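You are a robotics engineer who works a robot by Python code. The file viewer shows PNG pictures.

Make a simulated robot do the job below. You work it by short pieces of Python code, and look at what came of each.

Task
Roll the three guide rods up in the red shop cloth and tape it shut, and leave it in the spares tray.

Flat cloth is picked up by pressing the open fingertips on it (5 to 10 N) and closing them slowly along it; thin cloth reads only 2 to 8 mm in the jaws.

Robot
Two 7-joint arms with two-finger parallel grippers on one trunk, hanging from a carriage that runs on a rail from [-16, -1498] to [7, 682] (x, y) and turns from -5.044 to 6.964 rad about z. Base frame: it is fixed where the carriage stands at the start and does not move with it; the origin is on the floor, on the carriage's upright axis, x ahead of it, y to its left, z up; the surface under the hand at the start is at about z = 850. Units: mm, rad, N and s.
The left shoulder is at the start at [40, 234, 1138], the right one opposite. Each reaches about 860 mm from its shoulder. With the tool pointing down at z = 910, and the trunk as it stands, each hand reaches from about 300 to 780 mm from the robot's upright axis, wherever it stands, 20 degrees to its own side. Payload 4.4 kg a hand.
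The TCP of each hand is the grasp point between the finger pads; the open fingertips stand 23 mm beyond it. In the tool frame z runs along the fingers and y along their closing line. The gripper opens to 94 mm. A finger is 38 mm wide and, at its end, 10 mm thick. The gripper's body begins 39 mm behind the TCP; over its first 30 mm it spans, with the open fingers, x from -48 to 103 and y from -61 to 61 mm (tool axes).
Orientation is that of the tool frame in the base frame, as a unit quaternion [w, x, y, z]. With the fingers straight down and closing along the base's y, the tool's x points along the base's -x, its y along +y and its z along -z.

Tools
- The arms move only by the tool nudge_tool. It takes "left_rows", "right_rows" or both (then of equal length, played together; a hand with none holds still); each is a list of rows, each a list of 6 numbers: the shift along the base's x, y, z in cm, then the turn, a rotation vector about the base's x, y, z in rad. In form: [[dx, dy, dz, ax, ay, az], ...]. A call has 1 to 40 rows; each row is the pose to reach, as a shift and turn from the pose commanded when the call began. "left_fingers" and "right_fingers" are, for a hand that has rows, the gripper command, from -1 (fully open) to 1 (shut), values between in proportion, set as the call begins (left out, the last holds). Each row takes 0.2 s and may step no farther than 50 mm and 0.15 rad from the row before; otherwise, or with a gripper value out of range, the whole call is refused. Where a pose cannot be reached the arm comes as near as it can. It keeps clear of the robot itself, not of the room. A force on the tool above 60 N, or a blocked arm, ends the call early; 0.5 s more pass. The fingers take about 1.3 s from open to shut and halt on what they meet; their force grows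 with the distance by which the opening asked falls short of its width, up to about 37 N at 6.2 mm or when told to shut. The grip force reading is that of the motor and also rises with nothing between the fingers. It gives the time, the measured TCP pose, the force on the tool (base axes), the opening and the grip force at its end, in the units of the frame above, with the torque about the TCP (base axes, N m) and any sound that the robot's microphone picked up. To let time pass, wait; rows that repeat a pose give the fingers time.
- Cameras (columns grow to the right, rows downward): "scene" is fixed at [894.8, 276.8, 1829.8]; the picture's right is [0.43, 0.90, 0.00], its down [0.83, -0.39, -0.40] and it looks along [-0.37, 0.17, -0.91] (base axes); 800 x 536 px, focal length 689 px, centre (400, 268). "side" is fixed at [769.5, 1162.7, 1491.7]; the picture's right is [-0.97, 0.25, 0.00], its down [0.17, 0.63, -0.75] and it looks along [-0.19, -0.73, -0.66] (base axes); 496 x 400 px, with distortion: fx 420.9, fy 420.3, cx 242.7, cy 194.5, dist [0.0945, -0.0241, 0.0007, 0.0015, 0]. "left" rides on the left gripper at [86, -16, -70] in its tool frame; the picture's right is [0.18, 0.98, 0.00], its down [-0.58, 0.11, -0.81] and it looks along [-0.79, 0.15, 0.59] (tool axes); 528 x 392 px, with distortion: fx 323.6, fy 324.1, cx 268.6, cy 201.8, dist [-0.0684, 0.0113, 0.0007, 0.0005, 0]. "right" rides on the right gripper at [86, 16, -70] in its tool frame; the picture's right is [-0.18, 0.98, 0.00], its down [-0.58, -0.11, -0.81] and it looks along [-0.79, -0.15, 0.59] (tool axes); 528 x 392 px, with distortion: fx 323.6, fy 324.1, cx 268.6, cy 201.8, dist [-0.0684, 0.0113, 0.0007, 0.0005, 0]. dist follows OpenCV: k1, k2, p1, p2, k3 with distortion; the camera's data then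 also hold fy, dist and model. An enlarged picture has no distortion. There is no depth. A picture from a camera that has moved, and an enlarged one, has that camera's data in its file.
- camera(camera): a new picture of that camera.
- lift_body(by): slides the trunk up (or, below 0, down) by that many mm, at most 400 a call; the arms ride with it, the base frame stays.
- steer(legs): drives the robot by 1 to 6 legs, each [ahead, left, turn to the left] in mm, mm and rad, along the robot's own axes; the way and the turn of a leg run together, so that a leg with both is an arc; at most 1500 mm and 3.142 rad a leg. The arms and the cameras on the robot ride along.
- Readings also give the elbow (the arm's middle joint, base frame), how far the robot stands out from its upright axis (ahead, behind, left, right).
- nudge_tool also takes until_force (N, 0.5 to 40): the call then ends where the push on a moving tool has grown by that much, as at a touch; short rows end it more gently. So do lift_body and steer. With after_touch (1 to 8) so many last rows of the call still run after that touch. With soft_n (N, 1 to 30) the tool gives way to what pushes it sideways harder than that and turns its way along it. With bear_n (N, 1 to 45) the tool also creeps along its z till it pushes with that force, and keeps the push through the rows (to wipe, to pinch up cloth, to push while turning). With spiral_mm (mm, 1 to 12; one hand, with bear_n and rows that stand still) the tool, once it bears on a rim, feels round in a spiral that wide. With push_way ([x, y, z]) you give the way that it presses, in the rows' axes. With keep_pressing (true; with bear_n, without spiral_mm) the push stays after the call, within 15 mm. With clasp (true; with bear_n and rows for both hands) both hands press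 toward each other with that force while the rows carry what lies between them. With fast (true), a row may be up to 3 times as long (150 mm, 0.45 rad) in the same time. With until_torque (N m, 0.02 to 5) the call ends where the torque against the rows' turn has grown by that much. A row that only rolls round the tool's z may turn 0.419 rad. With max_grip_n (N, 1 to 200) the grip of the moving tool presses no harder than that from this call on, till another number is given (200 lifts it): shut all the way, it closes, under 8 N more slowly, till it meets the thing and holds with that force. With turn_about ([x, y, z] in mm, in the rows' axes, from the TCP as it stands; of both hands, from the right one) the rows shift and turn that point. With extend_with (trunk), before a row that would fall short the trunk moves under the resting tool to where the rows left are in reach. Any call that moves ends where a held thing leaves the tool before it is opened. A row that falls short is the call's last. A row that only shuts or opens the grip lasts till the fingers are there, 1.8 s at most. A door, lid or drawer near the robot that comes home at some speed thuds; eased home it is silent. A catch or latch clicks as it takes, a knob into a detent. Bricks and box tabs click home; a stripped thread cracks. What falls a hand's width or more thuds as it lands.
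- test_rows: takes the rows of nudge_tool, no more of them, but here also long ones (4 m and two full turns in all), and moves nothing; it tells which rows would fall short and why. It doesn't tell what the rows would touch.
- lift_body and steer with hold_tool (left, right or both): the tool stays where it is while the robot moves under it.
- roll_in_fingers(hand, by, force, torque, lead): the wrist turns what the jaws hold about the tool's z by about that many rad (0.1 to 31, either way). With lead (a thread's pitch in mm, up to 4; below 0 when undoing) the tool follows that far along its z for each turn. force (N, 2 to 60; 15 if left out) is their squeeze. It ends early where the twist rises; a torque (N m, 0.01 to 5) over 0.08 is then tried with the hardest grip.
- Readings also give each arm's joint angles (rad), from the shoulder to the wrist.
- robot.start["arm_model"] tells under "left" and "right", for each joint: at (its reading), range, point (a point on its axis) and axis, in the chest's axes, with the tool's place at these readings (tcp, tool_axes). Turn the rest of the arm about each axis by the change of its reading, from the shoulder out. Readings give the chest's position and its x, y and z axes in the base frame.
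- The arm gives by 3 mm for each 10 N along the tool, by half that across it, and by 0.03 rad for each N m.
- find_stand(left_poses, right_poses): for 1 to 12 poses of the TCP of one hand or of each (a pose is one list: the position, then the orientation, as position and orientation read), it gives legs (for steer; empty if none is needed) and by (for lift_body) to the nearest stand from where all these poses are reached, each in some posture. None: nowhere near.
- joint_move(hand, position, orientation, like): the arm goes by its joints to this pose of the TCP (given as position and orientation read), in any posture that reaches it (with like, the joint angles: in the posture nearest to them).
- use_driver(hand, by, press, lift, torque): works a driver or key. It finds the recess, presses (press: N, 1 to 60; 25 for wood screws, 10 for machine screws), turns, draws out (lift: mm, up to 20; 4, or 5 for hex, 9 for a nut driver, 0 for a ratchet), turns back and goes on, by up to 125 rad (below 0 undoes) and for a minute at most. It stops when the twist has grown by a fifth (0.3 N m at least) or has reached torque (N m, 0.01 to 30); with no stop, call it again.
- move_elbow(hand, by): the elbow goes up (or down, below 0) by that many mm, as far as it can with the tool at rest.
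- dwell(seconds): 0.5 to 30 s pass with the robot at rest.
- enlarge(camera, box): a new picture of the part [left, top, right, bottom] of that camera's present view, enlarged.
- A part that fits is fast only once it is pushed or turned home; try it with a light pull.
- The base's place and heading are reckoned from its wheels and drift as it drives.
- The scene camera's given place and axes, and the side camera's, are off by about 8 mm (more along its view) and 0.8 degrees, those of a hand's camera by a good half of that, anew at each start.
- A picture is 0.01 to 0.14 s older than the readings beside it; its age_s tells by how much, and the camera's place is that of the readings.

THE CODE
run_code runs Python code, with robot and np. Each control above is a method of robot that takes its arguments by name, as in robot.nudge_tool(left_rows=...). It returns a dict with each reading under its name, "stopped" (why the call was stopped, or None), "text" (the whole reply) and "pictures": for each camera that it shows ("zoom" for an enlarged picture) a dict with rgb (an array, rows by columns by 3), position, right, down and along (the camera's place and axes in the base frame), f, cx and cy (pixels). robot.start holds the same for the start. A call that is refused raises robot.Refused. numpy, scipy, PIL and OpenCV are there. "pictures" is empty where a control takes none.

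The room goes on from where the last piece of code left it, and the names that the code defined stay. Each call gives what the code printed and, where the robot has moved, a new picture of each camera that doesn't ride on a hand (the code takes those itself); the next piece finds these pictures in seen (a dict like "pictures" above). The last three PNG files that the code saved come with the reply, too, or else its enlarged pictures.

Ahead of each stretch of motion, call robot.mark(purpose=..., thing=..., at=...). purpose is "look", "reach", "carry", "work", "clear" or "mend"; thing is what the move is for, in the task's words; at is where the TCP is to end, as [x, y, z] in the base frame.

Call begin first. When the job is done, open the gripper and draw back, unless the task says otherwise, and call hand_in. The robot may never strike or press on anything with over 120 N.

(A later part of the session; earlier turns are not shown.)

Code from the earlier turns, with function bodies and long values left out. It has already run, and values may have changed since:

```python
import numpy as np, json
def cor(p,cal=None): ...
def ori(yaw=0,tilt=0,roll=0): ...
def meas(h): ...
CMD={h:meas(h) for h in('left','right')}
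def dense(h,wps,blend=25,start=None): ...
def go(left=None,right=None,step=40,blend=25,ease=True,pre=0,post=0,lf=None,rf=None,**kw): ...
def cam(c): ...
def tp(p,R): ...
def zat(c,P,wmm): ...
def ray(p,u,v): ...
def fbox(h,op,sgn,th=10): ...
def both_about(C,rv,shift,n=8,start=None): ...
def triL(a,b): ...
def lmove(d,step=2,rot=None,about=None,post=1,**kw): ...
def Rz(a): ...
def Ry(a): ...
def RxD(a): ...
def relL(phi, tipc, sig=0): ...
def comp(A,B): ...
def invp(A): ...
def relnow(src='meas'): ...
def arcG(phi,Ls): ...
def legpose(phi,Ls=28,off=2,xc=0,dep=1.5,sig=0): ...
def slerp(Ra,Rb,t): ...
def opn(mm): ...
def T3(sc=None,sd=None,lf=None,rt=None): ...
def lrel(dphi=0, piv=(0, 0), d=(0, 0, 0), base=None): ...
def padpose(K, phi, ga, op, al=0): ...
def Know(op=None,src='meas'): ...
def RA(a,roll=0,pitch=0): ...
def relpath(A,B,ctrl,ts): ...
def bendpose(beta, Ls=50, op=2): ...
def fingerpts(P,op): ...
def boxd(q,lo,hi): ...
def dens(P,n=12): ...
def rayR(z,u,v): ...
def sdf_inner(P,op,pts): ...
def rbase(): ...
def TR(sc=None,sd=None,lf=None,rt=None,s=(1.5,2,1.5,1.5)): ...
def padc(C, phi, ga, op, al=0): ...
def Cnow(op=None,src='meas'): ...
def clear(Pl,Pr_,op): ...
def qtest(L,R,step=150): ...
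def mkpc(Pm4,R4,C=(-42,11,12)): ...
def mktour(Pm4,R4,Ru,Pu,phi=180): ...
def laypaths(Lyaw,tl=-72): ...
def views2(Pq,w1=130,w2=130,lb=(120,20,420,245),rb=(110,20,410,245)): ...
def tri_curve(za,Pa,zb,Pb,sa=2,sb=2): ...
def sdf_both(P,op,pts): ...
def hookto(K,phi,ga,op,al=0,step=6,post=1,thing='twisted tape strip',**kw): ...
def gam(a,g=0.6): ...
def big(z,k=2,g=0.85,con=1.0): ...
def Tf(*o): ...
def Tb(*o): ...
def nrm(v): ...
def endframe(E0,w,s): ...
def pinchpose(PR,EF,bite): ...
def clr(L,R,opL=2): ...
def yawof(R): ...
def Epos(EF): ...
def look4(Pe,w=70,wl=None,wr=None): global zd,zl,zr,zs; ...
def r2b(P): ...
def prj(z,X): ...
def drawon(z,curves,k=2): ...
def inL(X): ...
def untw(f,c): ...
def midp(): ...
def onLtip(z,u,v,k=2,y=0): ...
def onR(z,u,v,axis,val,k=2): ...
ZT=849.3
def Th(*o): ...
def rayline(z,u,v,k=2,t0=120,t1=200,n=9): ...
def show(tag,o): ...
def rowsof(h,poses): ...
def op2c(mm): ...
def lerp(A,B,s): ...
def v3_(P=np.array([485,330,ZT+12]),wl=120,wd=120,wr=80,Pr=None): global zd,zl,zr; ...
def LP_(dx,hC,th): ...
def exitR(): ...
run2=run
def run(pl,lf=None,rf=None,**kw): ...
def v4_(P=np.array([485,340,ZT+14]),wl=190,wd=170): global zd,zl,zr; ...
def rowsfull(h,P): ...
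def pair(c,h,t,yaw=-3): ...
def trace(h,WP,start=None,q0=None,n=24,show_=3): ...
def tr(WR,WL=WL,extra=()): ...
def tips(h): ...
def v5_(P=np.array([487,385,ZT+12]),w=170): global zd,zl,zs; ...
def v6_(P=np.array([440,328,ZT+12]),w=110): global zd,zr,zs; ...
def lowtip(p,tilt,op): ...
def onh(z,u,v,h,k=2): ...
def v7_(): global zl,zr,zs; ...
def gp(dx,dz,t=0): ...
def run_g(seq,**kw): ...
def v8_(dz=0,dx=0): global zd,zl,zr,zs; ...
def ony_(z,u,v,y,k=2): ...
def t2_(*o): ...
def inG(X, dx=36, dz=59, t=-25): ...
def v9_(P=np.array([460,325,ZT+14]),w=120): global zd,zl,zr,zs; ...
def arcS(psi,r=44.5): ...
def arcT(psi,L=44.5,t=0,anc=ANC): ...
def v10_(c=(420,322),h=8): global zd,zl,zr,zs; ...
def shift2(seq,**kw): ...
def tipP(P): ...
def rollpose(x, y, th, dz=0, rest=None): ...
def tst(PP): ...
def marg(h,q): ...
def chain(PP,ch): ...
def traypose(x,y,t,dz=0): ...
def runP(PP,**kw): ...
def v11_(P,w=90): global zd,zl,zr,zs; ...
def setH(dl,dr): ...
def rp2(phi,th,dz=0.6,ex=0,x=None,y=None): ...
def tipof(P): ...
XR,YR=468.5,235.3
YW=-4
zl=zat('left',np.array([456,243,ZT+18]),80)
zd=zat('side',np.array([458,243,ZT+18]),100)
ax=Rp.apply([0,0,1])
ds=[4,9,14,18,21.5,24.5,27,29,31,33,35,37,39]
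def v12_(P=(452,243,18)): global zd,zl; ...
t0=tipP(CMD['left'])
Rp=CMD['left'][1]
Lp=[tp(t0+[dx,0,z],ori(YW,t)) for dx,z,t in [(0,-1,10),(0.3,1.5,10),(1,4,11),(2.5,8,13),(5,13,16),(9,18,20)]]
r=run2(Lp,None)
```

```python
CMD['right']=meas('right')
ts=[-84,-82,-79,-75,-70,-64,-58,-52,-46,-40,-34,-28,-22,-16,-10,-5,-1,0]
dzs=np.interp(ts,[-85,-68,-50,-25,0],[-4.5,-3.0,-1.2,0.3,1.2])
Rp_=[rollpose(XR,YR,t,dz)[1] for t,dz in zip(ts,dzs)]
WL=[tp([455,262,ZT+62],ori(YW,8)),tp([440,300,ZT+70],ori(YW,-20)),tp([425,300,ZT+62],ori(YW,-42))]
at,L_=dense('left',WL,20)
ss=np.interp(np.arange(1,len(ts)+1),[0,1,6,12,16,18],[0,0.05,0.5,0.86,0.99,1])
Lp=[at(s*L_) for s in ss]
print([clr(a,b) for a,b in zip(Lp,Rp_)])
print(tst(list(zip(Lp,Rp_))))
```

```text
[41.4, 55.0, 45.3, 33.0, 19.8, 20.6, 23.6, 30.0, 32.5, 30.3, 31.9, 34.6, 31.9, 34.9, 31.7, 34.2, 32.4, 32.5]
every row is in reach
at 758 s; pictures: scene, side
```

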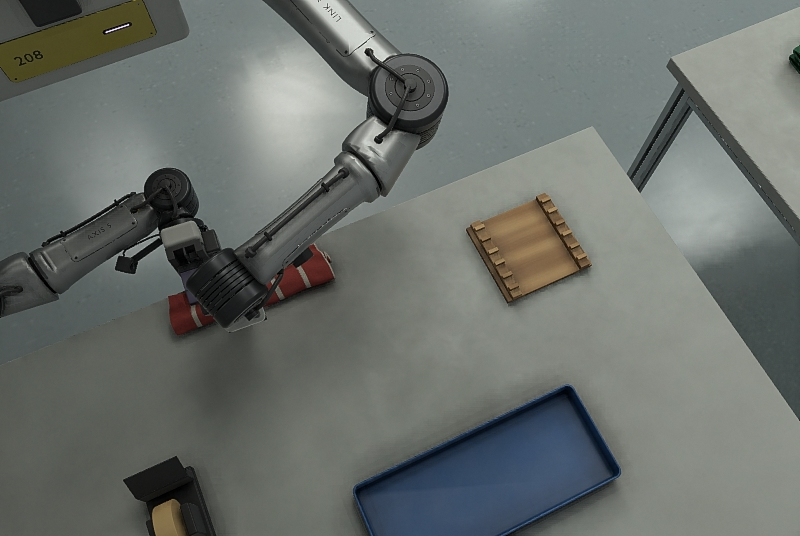

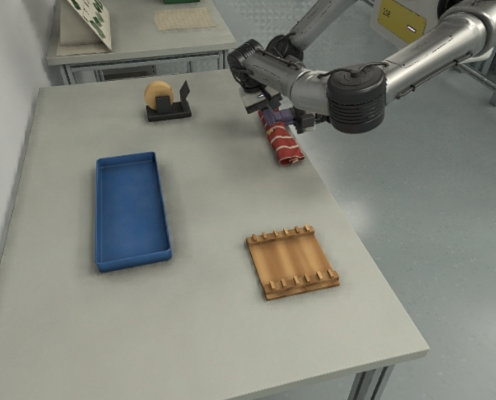

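```python
robot.mark(purpose='work',thing='tape on the roll',at=[float(v) for v in Rp_[-1][0].round()])
r=run2(Lp,Rp_)
print(tips('left'),tips('right'))
zl=zat('left',np.array([452,238,ZT+12]),100); big(zl,2,0.6).save('a.png')
zd=zat('side',np.array([465,300,ZT+15]),190); big(zd,2,0.55).save('b.png')
zs=zat('scene',np.array([462,245,ZT+15]),280); big(zs,1,0.55).save('c.png')
```

```text
t 763.2 stopped None
  left [407.1, 301.4, 927.8] [0.261, 0.682, 0.638, 0.244] F [0.3, 0.2, 0.0] T [0.03, 0.0, -0.03] open 0.0 g 26.0
  right [462.7, 168.7, 904.7] [0.0, -0.687, 0.726, -0.008] F [1.6, 0.2, 4.2] T [-0.07, -0.07, -0.04] open 3.5 g 37.0
[422.4 300.4  61.4] [463.  168.4  32.4]
at 763 s; pictures: scene, side, a.png, b.png, c.png
```

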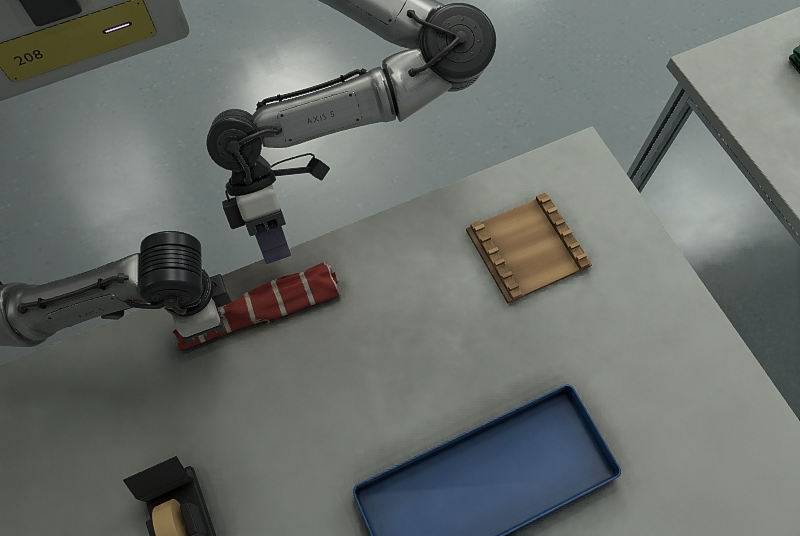

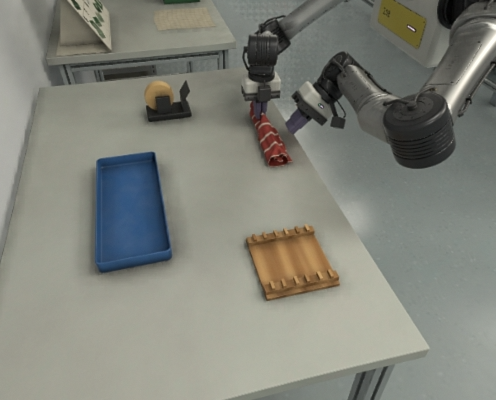

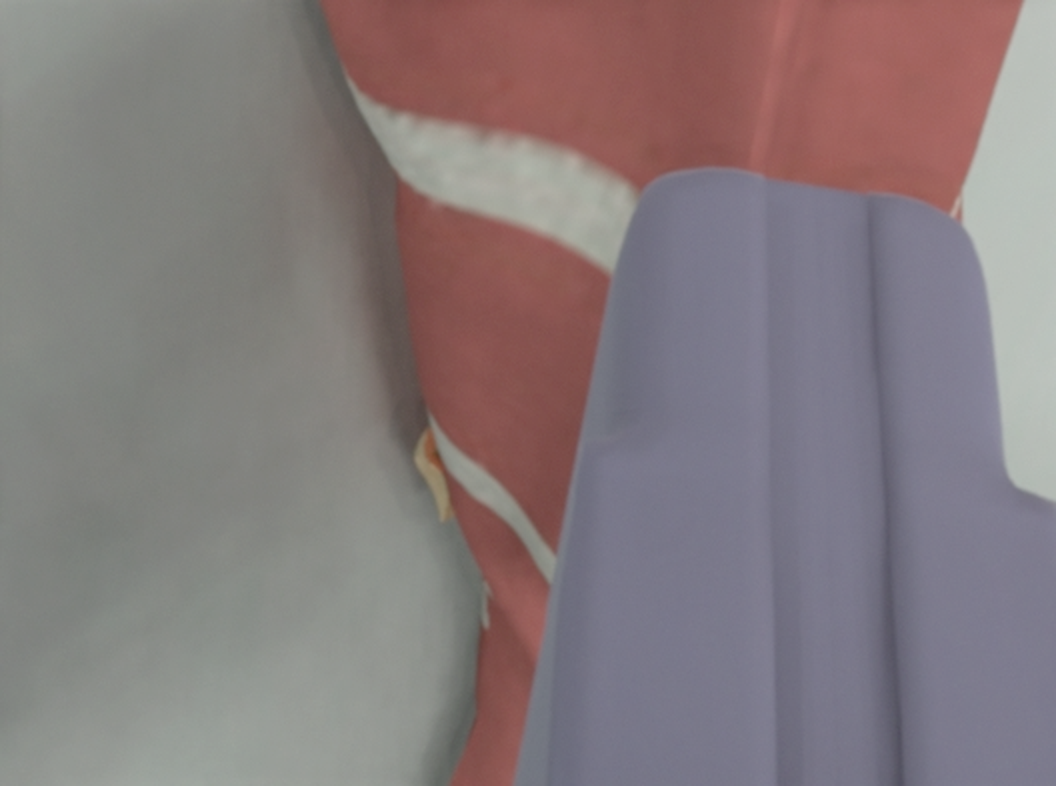

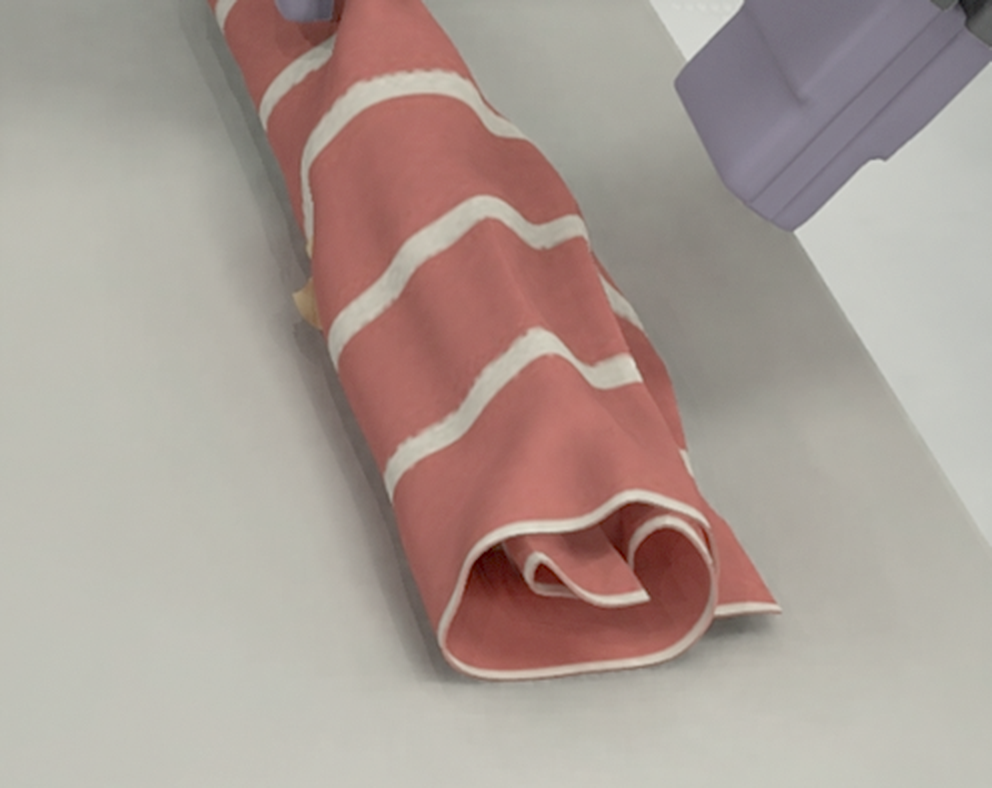

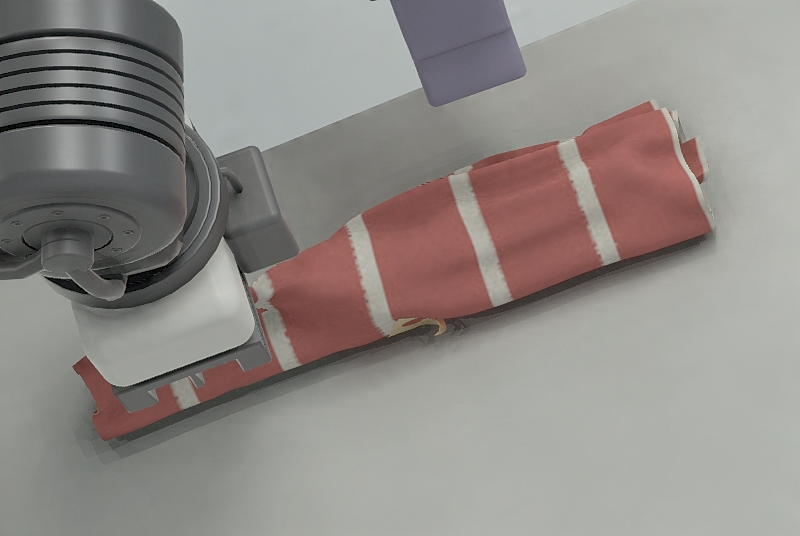

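```python
print(zl['position'])
print(onh(zl,420,460,8),onh(zl,445,520,8),ony_(zl,420,460,243))
P=np.array([447,238,ZT+8])
zl=zat('left',P,45); big(zl,2,0.55).save('a.png')
zr=zat('right',P,70); big(zr,2,0.6).save('b.png')
```

```text
[356.4 390.9 968.8]
[441.1 232.1   8. ] [444.6 220.2   8. ] [435.2 243.   15.4]
at 763 s; pictures: a.png, b.png
```

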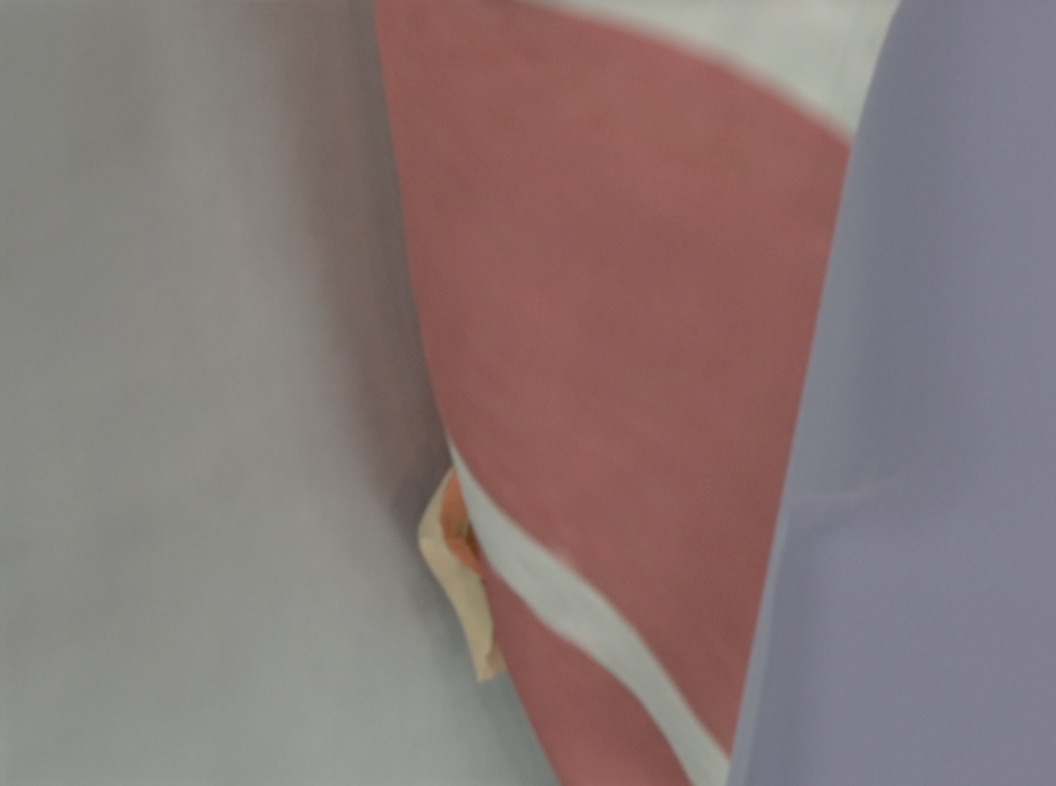

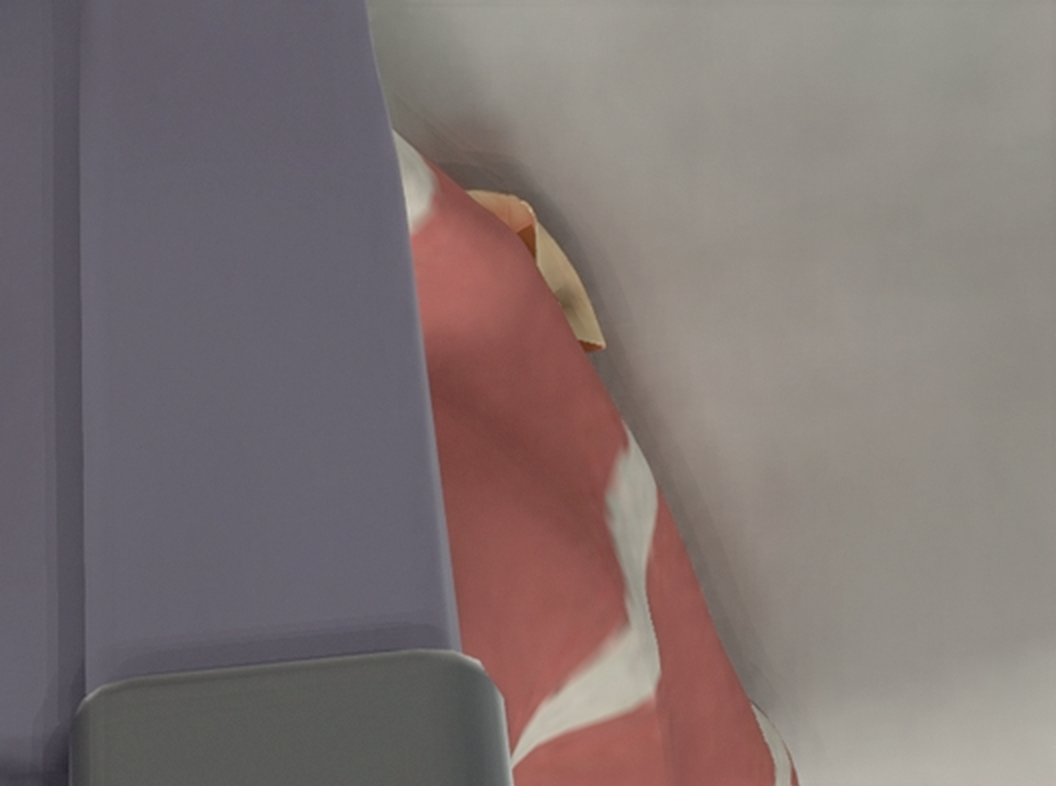

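```python
print(t2_((zl,482,681,2),(zr,530,205,2)))
print(t2_((zl,420,540,2),(zr,604,348,2)))
print(t2_((zl,490,600,2),(zr,536,225,2)))
print(t2_((zl,440,525,2),(zr,583,340,2)))
```

```text
(array([445. , 219.2,   7.5]), [0.1, 0.1])
(array([441.2, 232.9,   8.1]), [0.7, 0.7])
(array([445.5, 223.2,   6.1]), [0.6, 0.6])
(array([442.5, 232.5,   7.6]), [0.6, 0.6])
at 763 s; pictures: none, as the robot has not moved
```

```python
ts=[3,8,14,20,26,32,38,43,47,50,52,52]
Rp_=[rollpose(XR,YR,t,2.2)[1] for t in ts]
WL=[tp([418,275,ZT+46],ori(YW,-58)),tp([424,243,ZT+27],ori(YW,-68))]
at,L_=dense('left',WL,20)
ss=np.interp(np.arange(1,len(ts)+1),[0,1,3,9,11,12],[0,0.02,0.12,0.86,0.985,1])
Lp=[at(s*L_) for s in ss]
print([clr(a,b) for a,b in zip(Lp,Rp_)])
print(tst(list(zip(Lp,Rp_)))); print(tipof([Lp[-1],Rp_[-1]]))
robot.mark(purpose='reach',thing='tape on the roll',at=[float(v) for v in Lp[-1][0].round()])
r=run2(Lp,Rp_)
print(tips('left'),tips('right'))
zl=zat('left',np.array([462,232,ZT+18]),80); big(zl,2,0.55).save('a.png')
zd=zat('side',np.array([475,300,ZT+15]),190); big(zd,2,0.55).save('b.png')
zs=zat('scene',np.array([470,245,ZT+15]),280); big(zs,1,0.55).save('c.png')
```

```text
[33.1, 32.8, 34.2, 44.9, 54.8, 67.8, 82.5, 79.7, 73.0, 70.7, 68.3, 67.5]
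every row is in reach
[array([424., 243.,  27.]), array([490.8, 167.3,  29.9])]
t 766.1 stopped None
  left [400.8, 244.3, 884.6] [0.408, 0.605, 0.568, 0.38] F [-0.1, 0.9, -0.7] T [-0.01, 0.01, 0.01] open 0.0 g 25.3
  right [507.0, 166.8, 893.4] [-0.297, -0.621, 0.652, 0.317] F [1.5, -0.6, -0.2] T [-0.03, 0.0, 0.03] open 3.5 g 37.2
[422.  242.9  26.6] [489.  167.8  29.8]
at 766 s; pictures: scene, side, a.png, b.png, c.png
```

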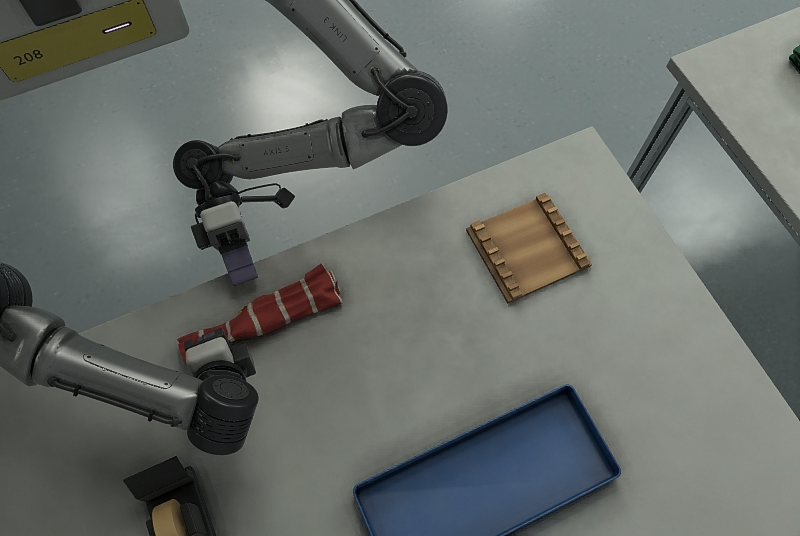

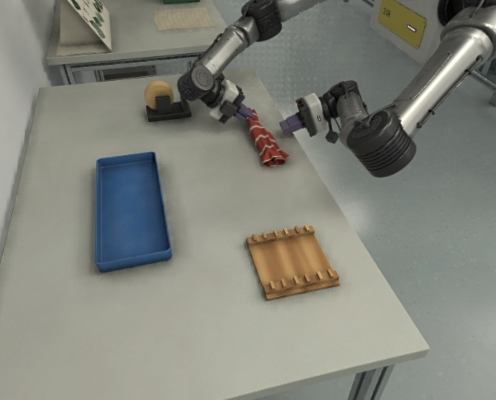

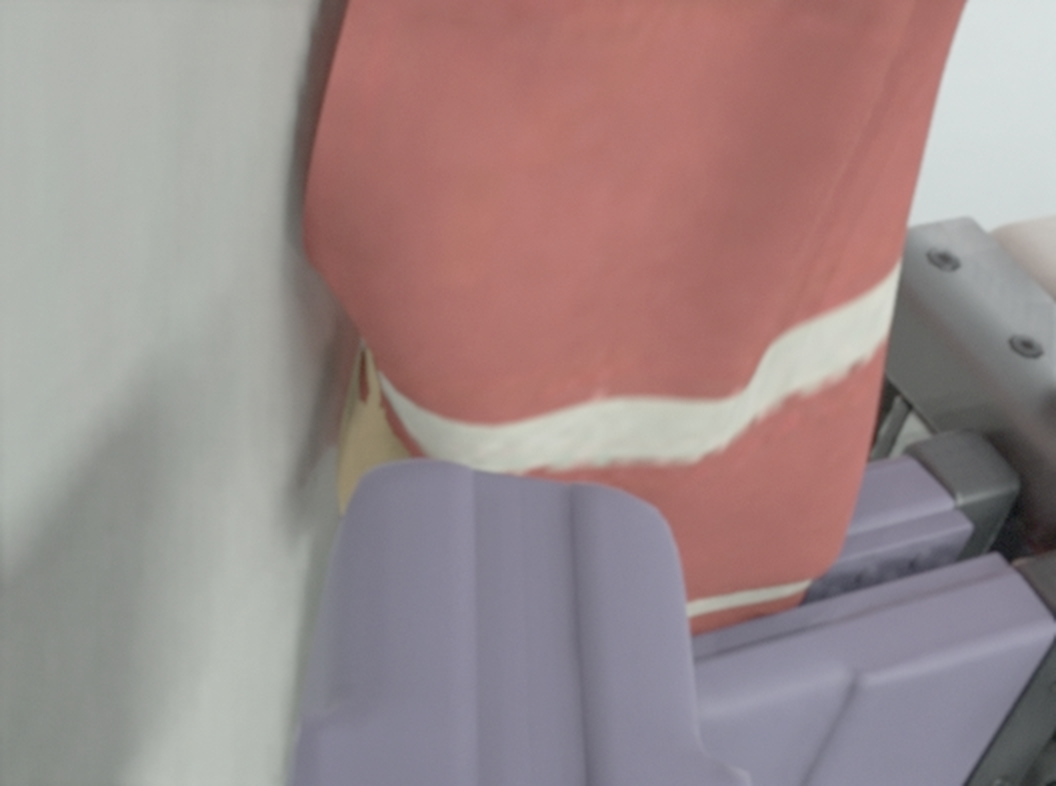

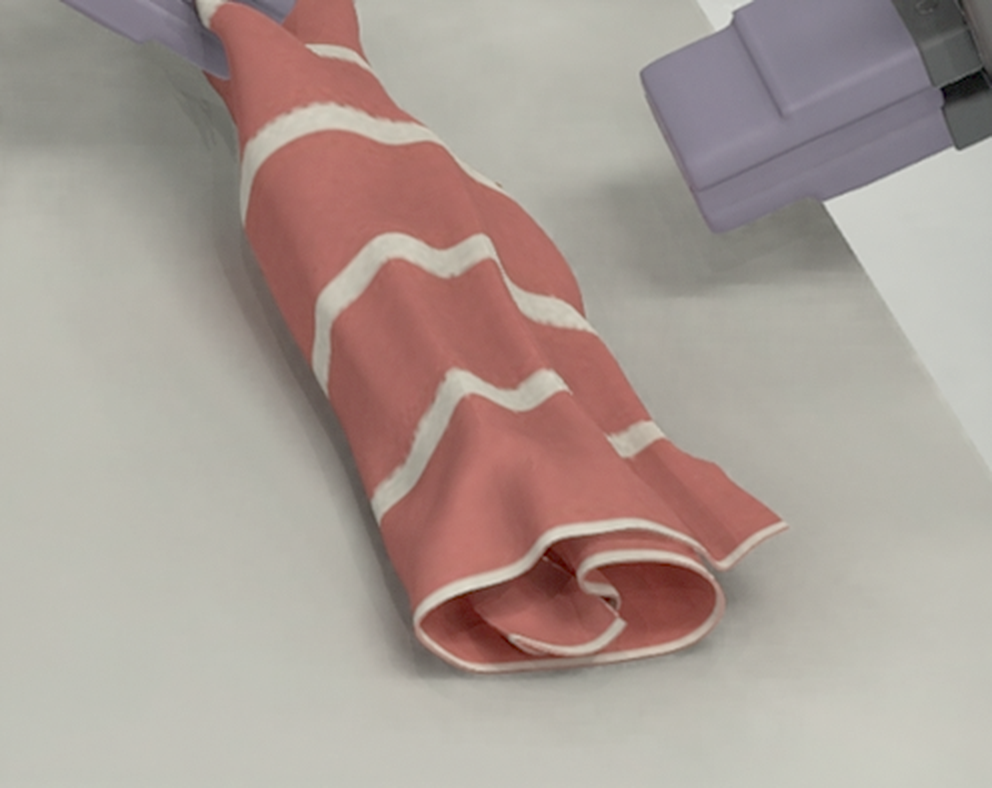

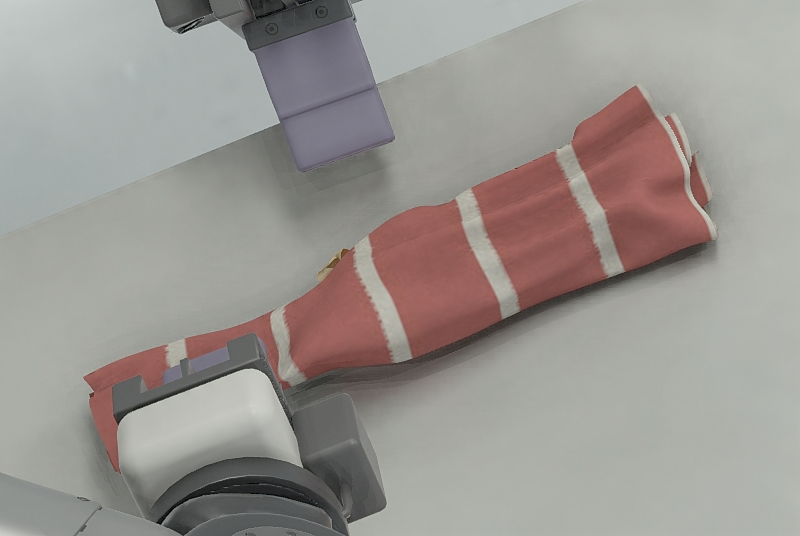

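```python
WL=[tp([424,221,ZT+24],ori(YW,-70))]
print(clr(WL[-1],CMD['right']))
r=go(left=WL,step=8)
zl=zat('left',np.array([458,232,ZT+10]),55); big(zl,2,0.55).save('a.png')
zs=zat('scene',np.array([455,230,ZT+12]),70); big(zs,1,0.55).save('b.png')
zr=zat('right',np.array([455,230,ZT+12]),70); big(zr,2,0.55).save('c.png')
```

```text
58.9
t 767.2 stopped None
  left [400.6, 221.2, 879.3] [0.418, 0.599, 0.561, 0.39] F [-0.1, -0.1, 0.2] T [0.01, 0.03, 0.01] open 0.0 g 25.9
  right [507.0, 166.7, 893.4] [-0.297, -0.621, 0.652, 0.317] F [-0.1, -0.3, -0.8] T [-0.04, -0.05, 0.05] open 3.5 g 37.5
at 767 s; pictures: scene, side, a.png, b.png, c.png
```

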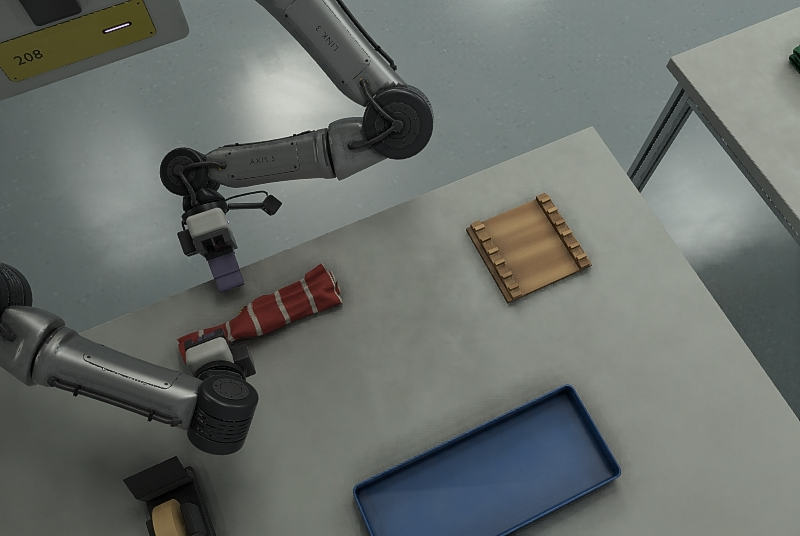

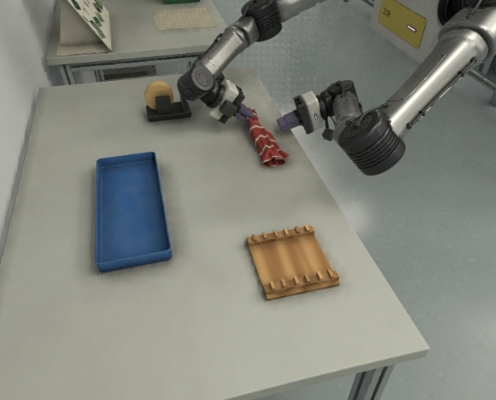

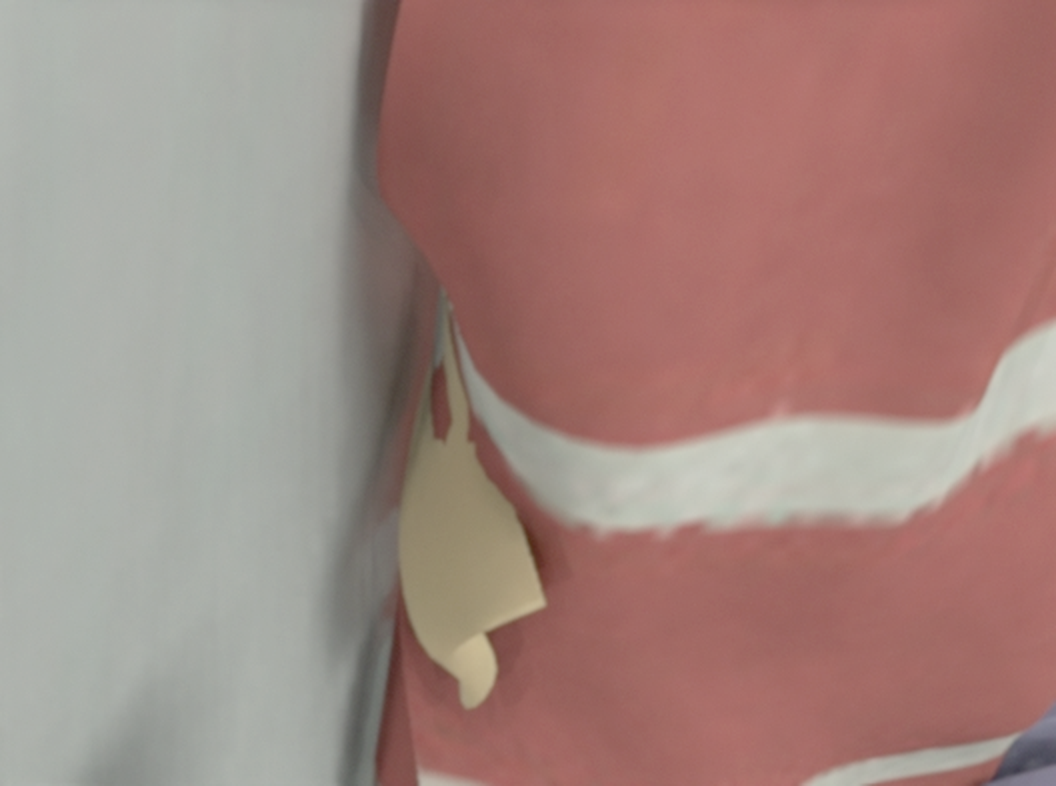

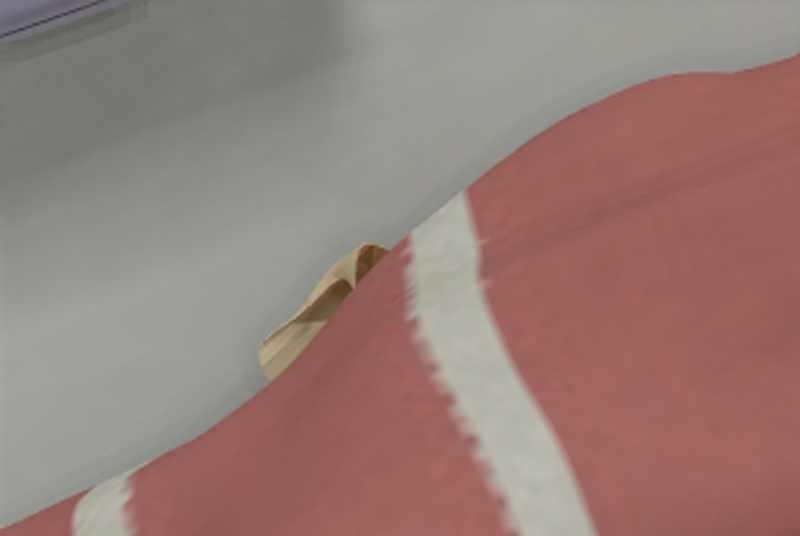

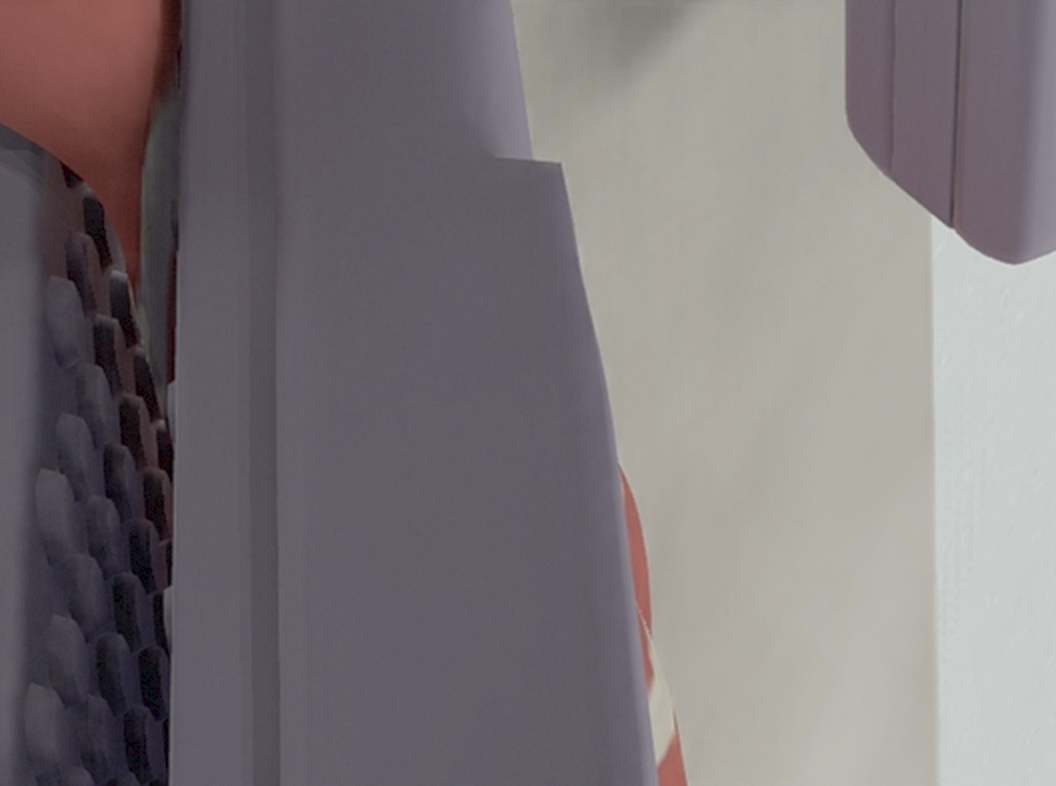

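```python
for a,b in [((545,605),(347,280)),((470,708),(260,352)),((487,635),(265,342)),((487,635),(300,312)),((520,520),(362,245)),((475,447),(380,248)),((470,708),(268,378))]:
    print(a,b,t2_((zl,*a,2),(zs,*b,1)))
print(zl['position'])
for uv in [(397,600),(405,680),(415,770),(400,520),(440,400),(380,190)]:
    print(uv,[onh(zl,*uv,h).tolist() for h in (3,6,9)])
z2=zat('left',np.array([466,215,ZT+8]),45); big(z2,2,0.5).save('a.png')
big(cam('left'),2,0.6).save('b.png')
```

```text
(545, 605) (347, 280) (array([453.8, 223.8,  14.1]), [0.7, 0.7])
(470, 708) (260, 352) (array([455.7, 213.3,  10.7]), [0.8, 0.8])
(487, 635) (265, 342) (array([456.4, 215.7,  11. ]), [1.3, 1.3])
(487, 635) (300, 312) (array([454.2, 219. ,  11.2]), [0.1, 0.1])
(520, 520) (362, 245) (array([451.5, 227.9,  12.4]), [1.3, 1.3])
(475, 447) (380, 248) (array([451.6, 230.1,   9.1]), [2.2, 2.2])
(470, 708) (268, 378) (array([457.8, 212.4,  10.1]), [1.5, 1.5])
[335.1 312.2 888.5]
(397, 600) [[463.0, 212.0, 3.0], [451.7, 221.1, 6.0], [440.3, 230.3, 9.0]]
(405, 680) [[469.2, 201.0, 3.0], [457.3, 211.1, 6.0], [445.4, 221.2, 9.0]]
(415, 770) [[477.6, 186.1, 3.0], [465.0, 197.5, 6.0], [452.3, 209.0, 9.0]]
(400, 520) [[460.2, 219.9, 3.0], [449.1, 228.4, 6.0], [438.0, 236.8, 9.0]]
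(440, 400) [[464.4, 225.8, 3.0], [452.9, 233.7, 6.0], [441.4, 241.7, 9.0]]
(380, 190) [[445.7, 248.2, 3.0], [435.8, 254.2, 6.0], [426.0, 260.2, 9.0]]
at 767 s; pictures: a.png, b.png
```

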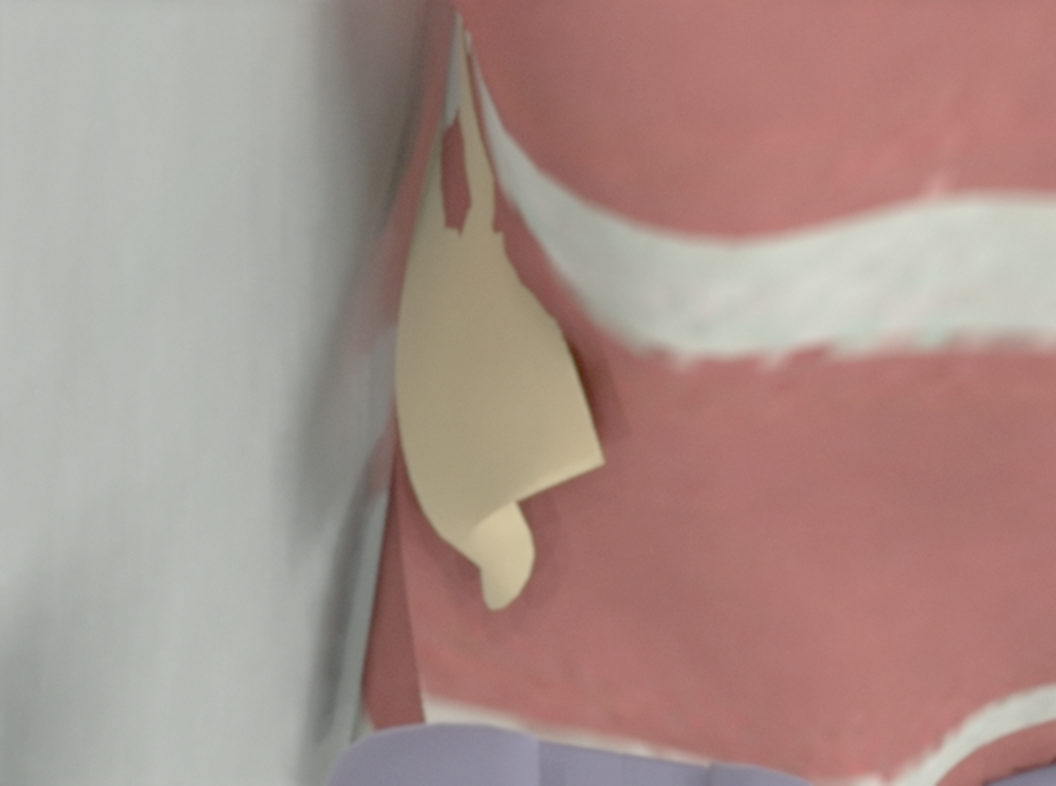

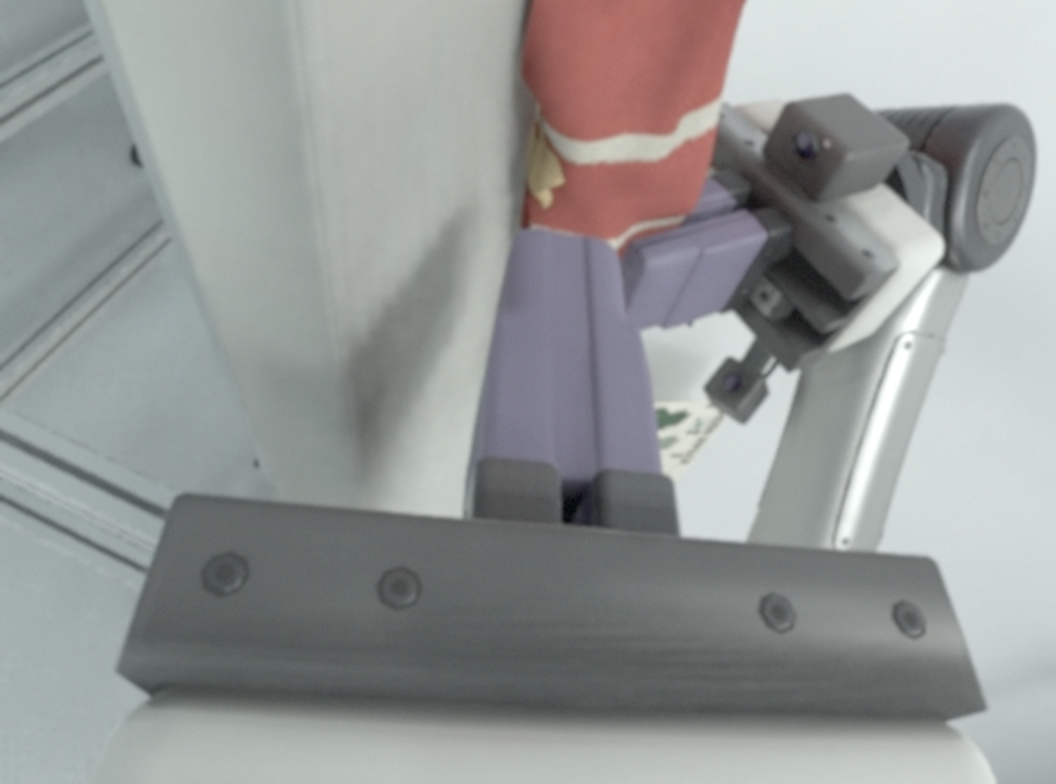

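```python
pc_=cam('left'); pT,RT_=meas('left')
for uv in [(180,494),(930,557)]:
    o,d=ray(cor(pc_),uv[0]/2,uv[1]/2); o=RT_.inv().apply(o-pT); d=RT_.inv().apply(d); print((o+d*(-39-o[2])/d[2]).round(1))
WL=[tp([423,222,ZT+17],ori(-2,-42)),tp([428,223,ZT+7],ori(-2,-16)),tp([435,223,ZT+4.6],ori(-2,-13))]
print([clr(w,CMD['right']) for w in WL+[tp([455,223,ZT+4.6],ori(-2,-13))]])
robot.mark(purpose='work',thing='tape on the roll',at=[455.0,223.0,round(ZT+27)])
r=go(left=WL,step=16,blend=8)
print(tips('left'))
if r['stopped'] is None:
    Lp=[tp([x,223,ZT+4.6],ori(-2,-13)) for x in np.arange(438,459,2.0)]
    r=run2(Lp,None,until_force=5); print(tips('left'),tips('right'))
zl=zat('left',np.array([460,232,ZT+10]),70); big(zl,2,0.55).save('a.png')
zd=zat('side',np.array([475,290,ZT+15]),190); big(zd,2,0.55).save('b.png')
```

```text
[ 24.4 -43.7 -39. ]
[ 25.1  43.4 -39. ]
[56.3, 43.1, 31.8, 14.4]
t 772.2 stopped None
  left [427.4, 223.5, 875.3] [0.079, 0.715, 0.69, 0.079] F [0.0, 0.7, -0.1] T [0.01, -0.02, 0.02] open 0.0 g 25.5
  right [506.9, 166.9, 893.3] [-0.297, -0.621, 0.652, 0.317] F [-0.7, -0.4, -0.5] T [-0.03, -0.02, 0.07] open 3.5 g 37.3
[432.5 223.4   3.6]
t 774.7 stopped None
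  left [450.4, 223.2, 875.6] [0.078, 0.714, 0.691, 0.079] F [-2.3, 0.2, 0.8] T [-0.01, 0.01, 0.0] open 0.0 g 25.8
  right [507.3, 166.6, 893.4] [-0.295, -0.621, 0.653, 0.318] F [0.9, -1.2, -0.8] T [-0.07, -0.1, -0.03] open 3.5 g 37.2
[455.5 223.1   3.9] [489.4 167.7  29.8]
at 775 s; pictures: scene, side, a.png, b.png
```

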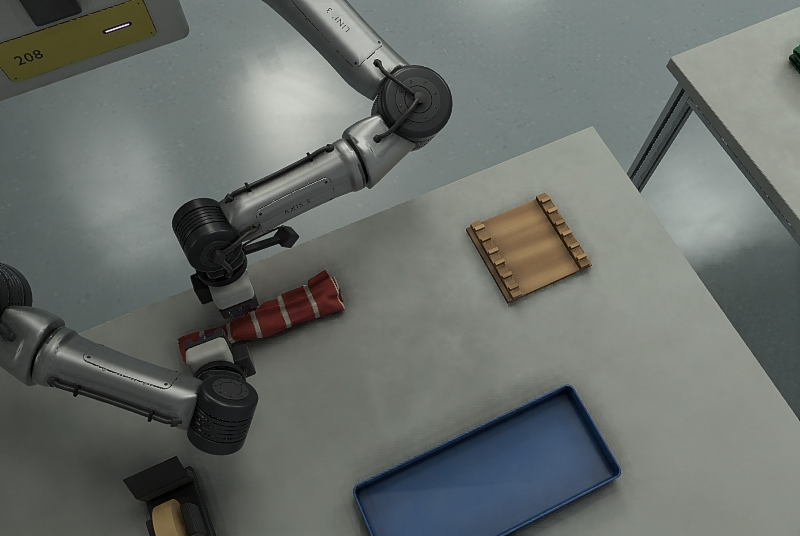

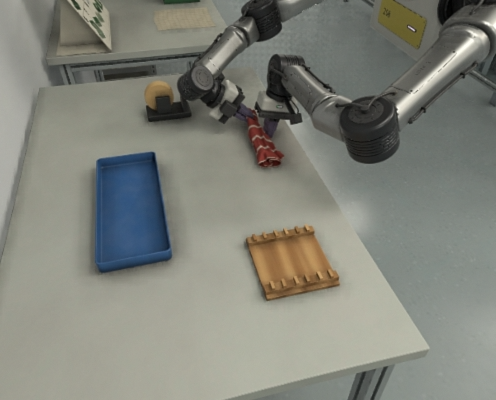

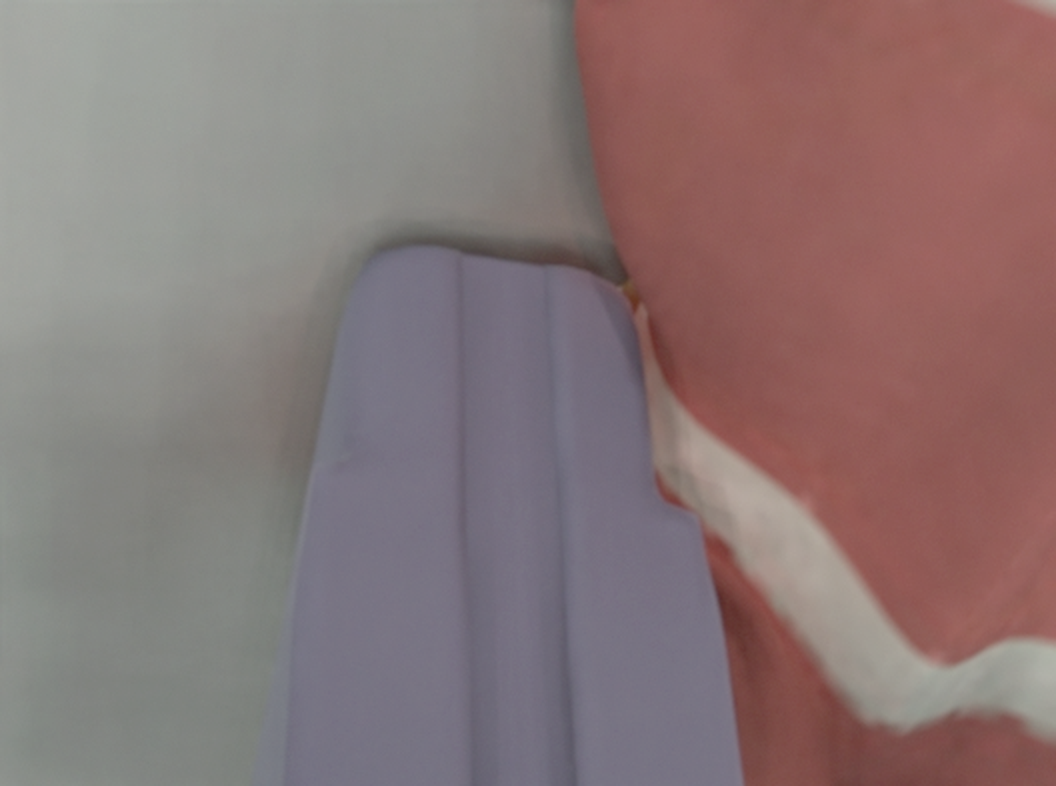

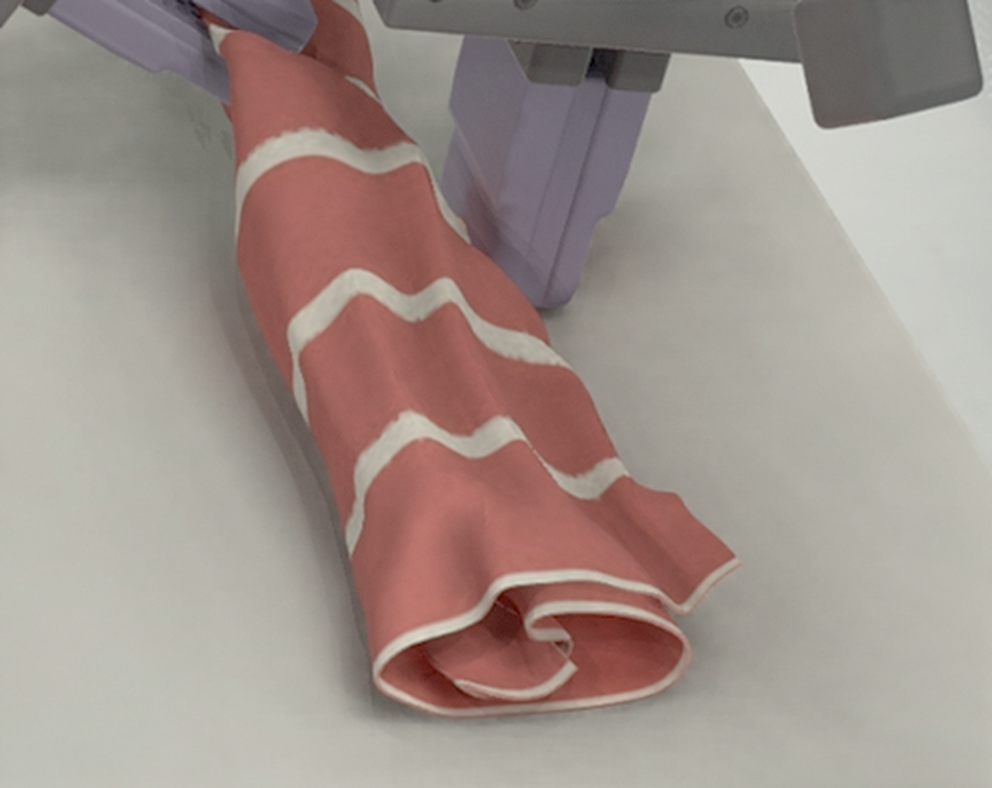

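```python
WL=[tp([451,223,ZT+5.5],ori(-2,-15)),tp([441,222,ZT+12],ori(-2,-35)),tp([434,220,ZT+20],ori(-2,-60))]
robot.mark(purpose='clear',thing='tape on the roll',at=[float(v) for v in WL[-1][0].round()])
r=go(left=WL,step=12,blend=8)
zl=zat('left',np.array([466,228,ZT+9]),50); big(zl,2,0.5).save('a.png')
zs=zat('scene',np.array([466,230,ZT+12]),70); big(zs,1,0.55).save('b.png')
z2=cam('left'); big(z2,2,0.6).save('c.png')
```

```text
t 780.8 stopped None
  left [412.3, 219.5, 879.2] [0.359, 0.622, 0.602, 0.349] F [-0.3, -0.2, -0.1] T [0.03, 0.02, -0.01] open 0.0 g 26.1
  right [507.4, 166.8, 893.4] [-0.294, -0.621, 0.653, 0.318] F [0.3, 1.2, -1.0] T [-0.04, -0.08, 0.02] open 3.5 g 36.7
at 781 s; pictures: scene, side, a.png, b.png, c.png
```

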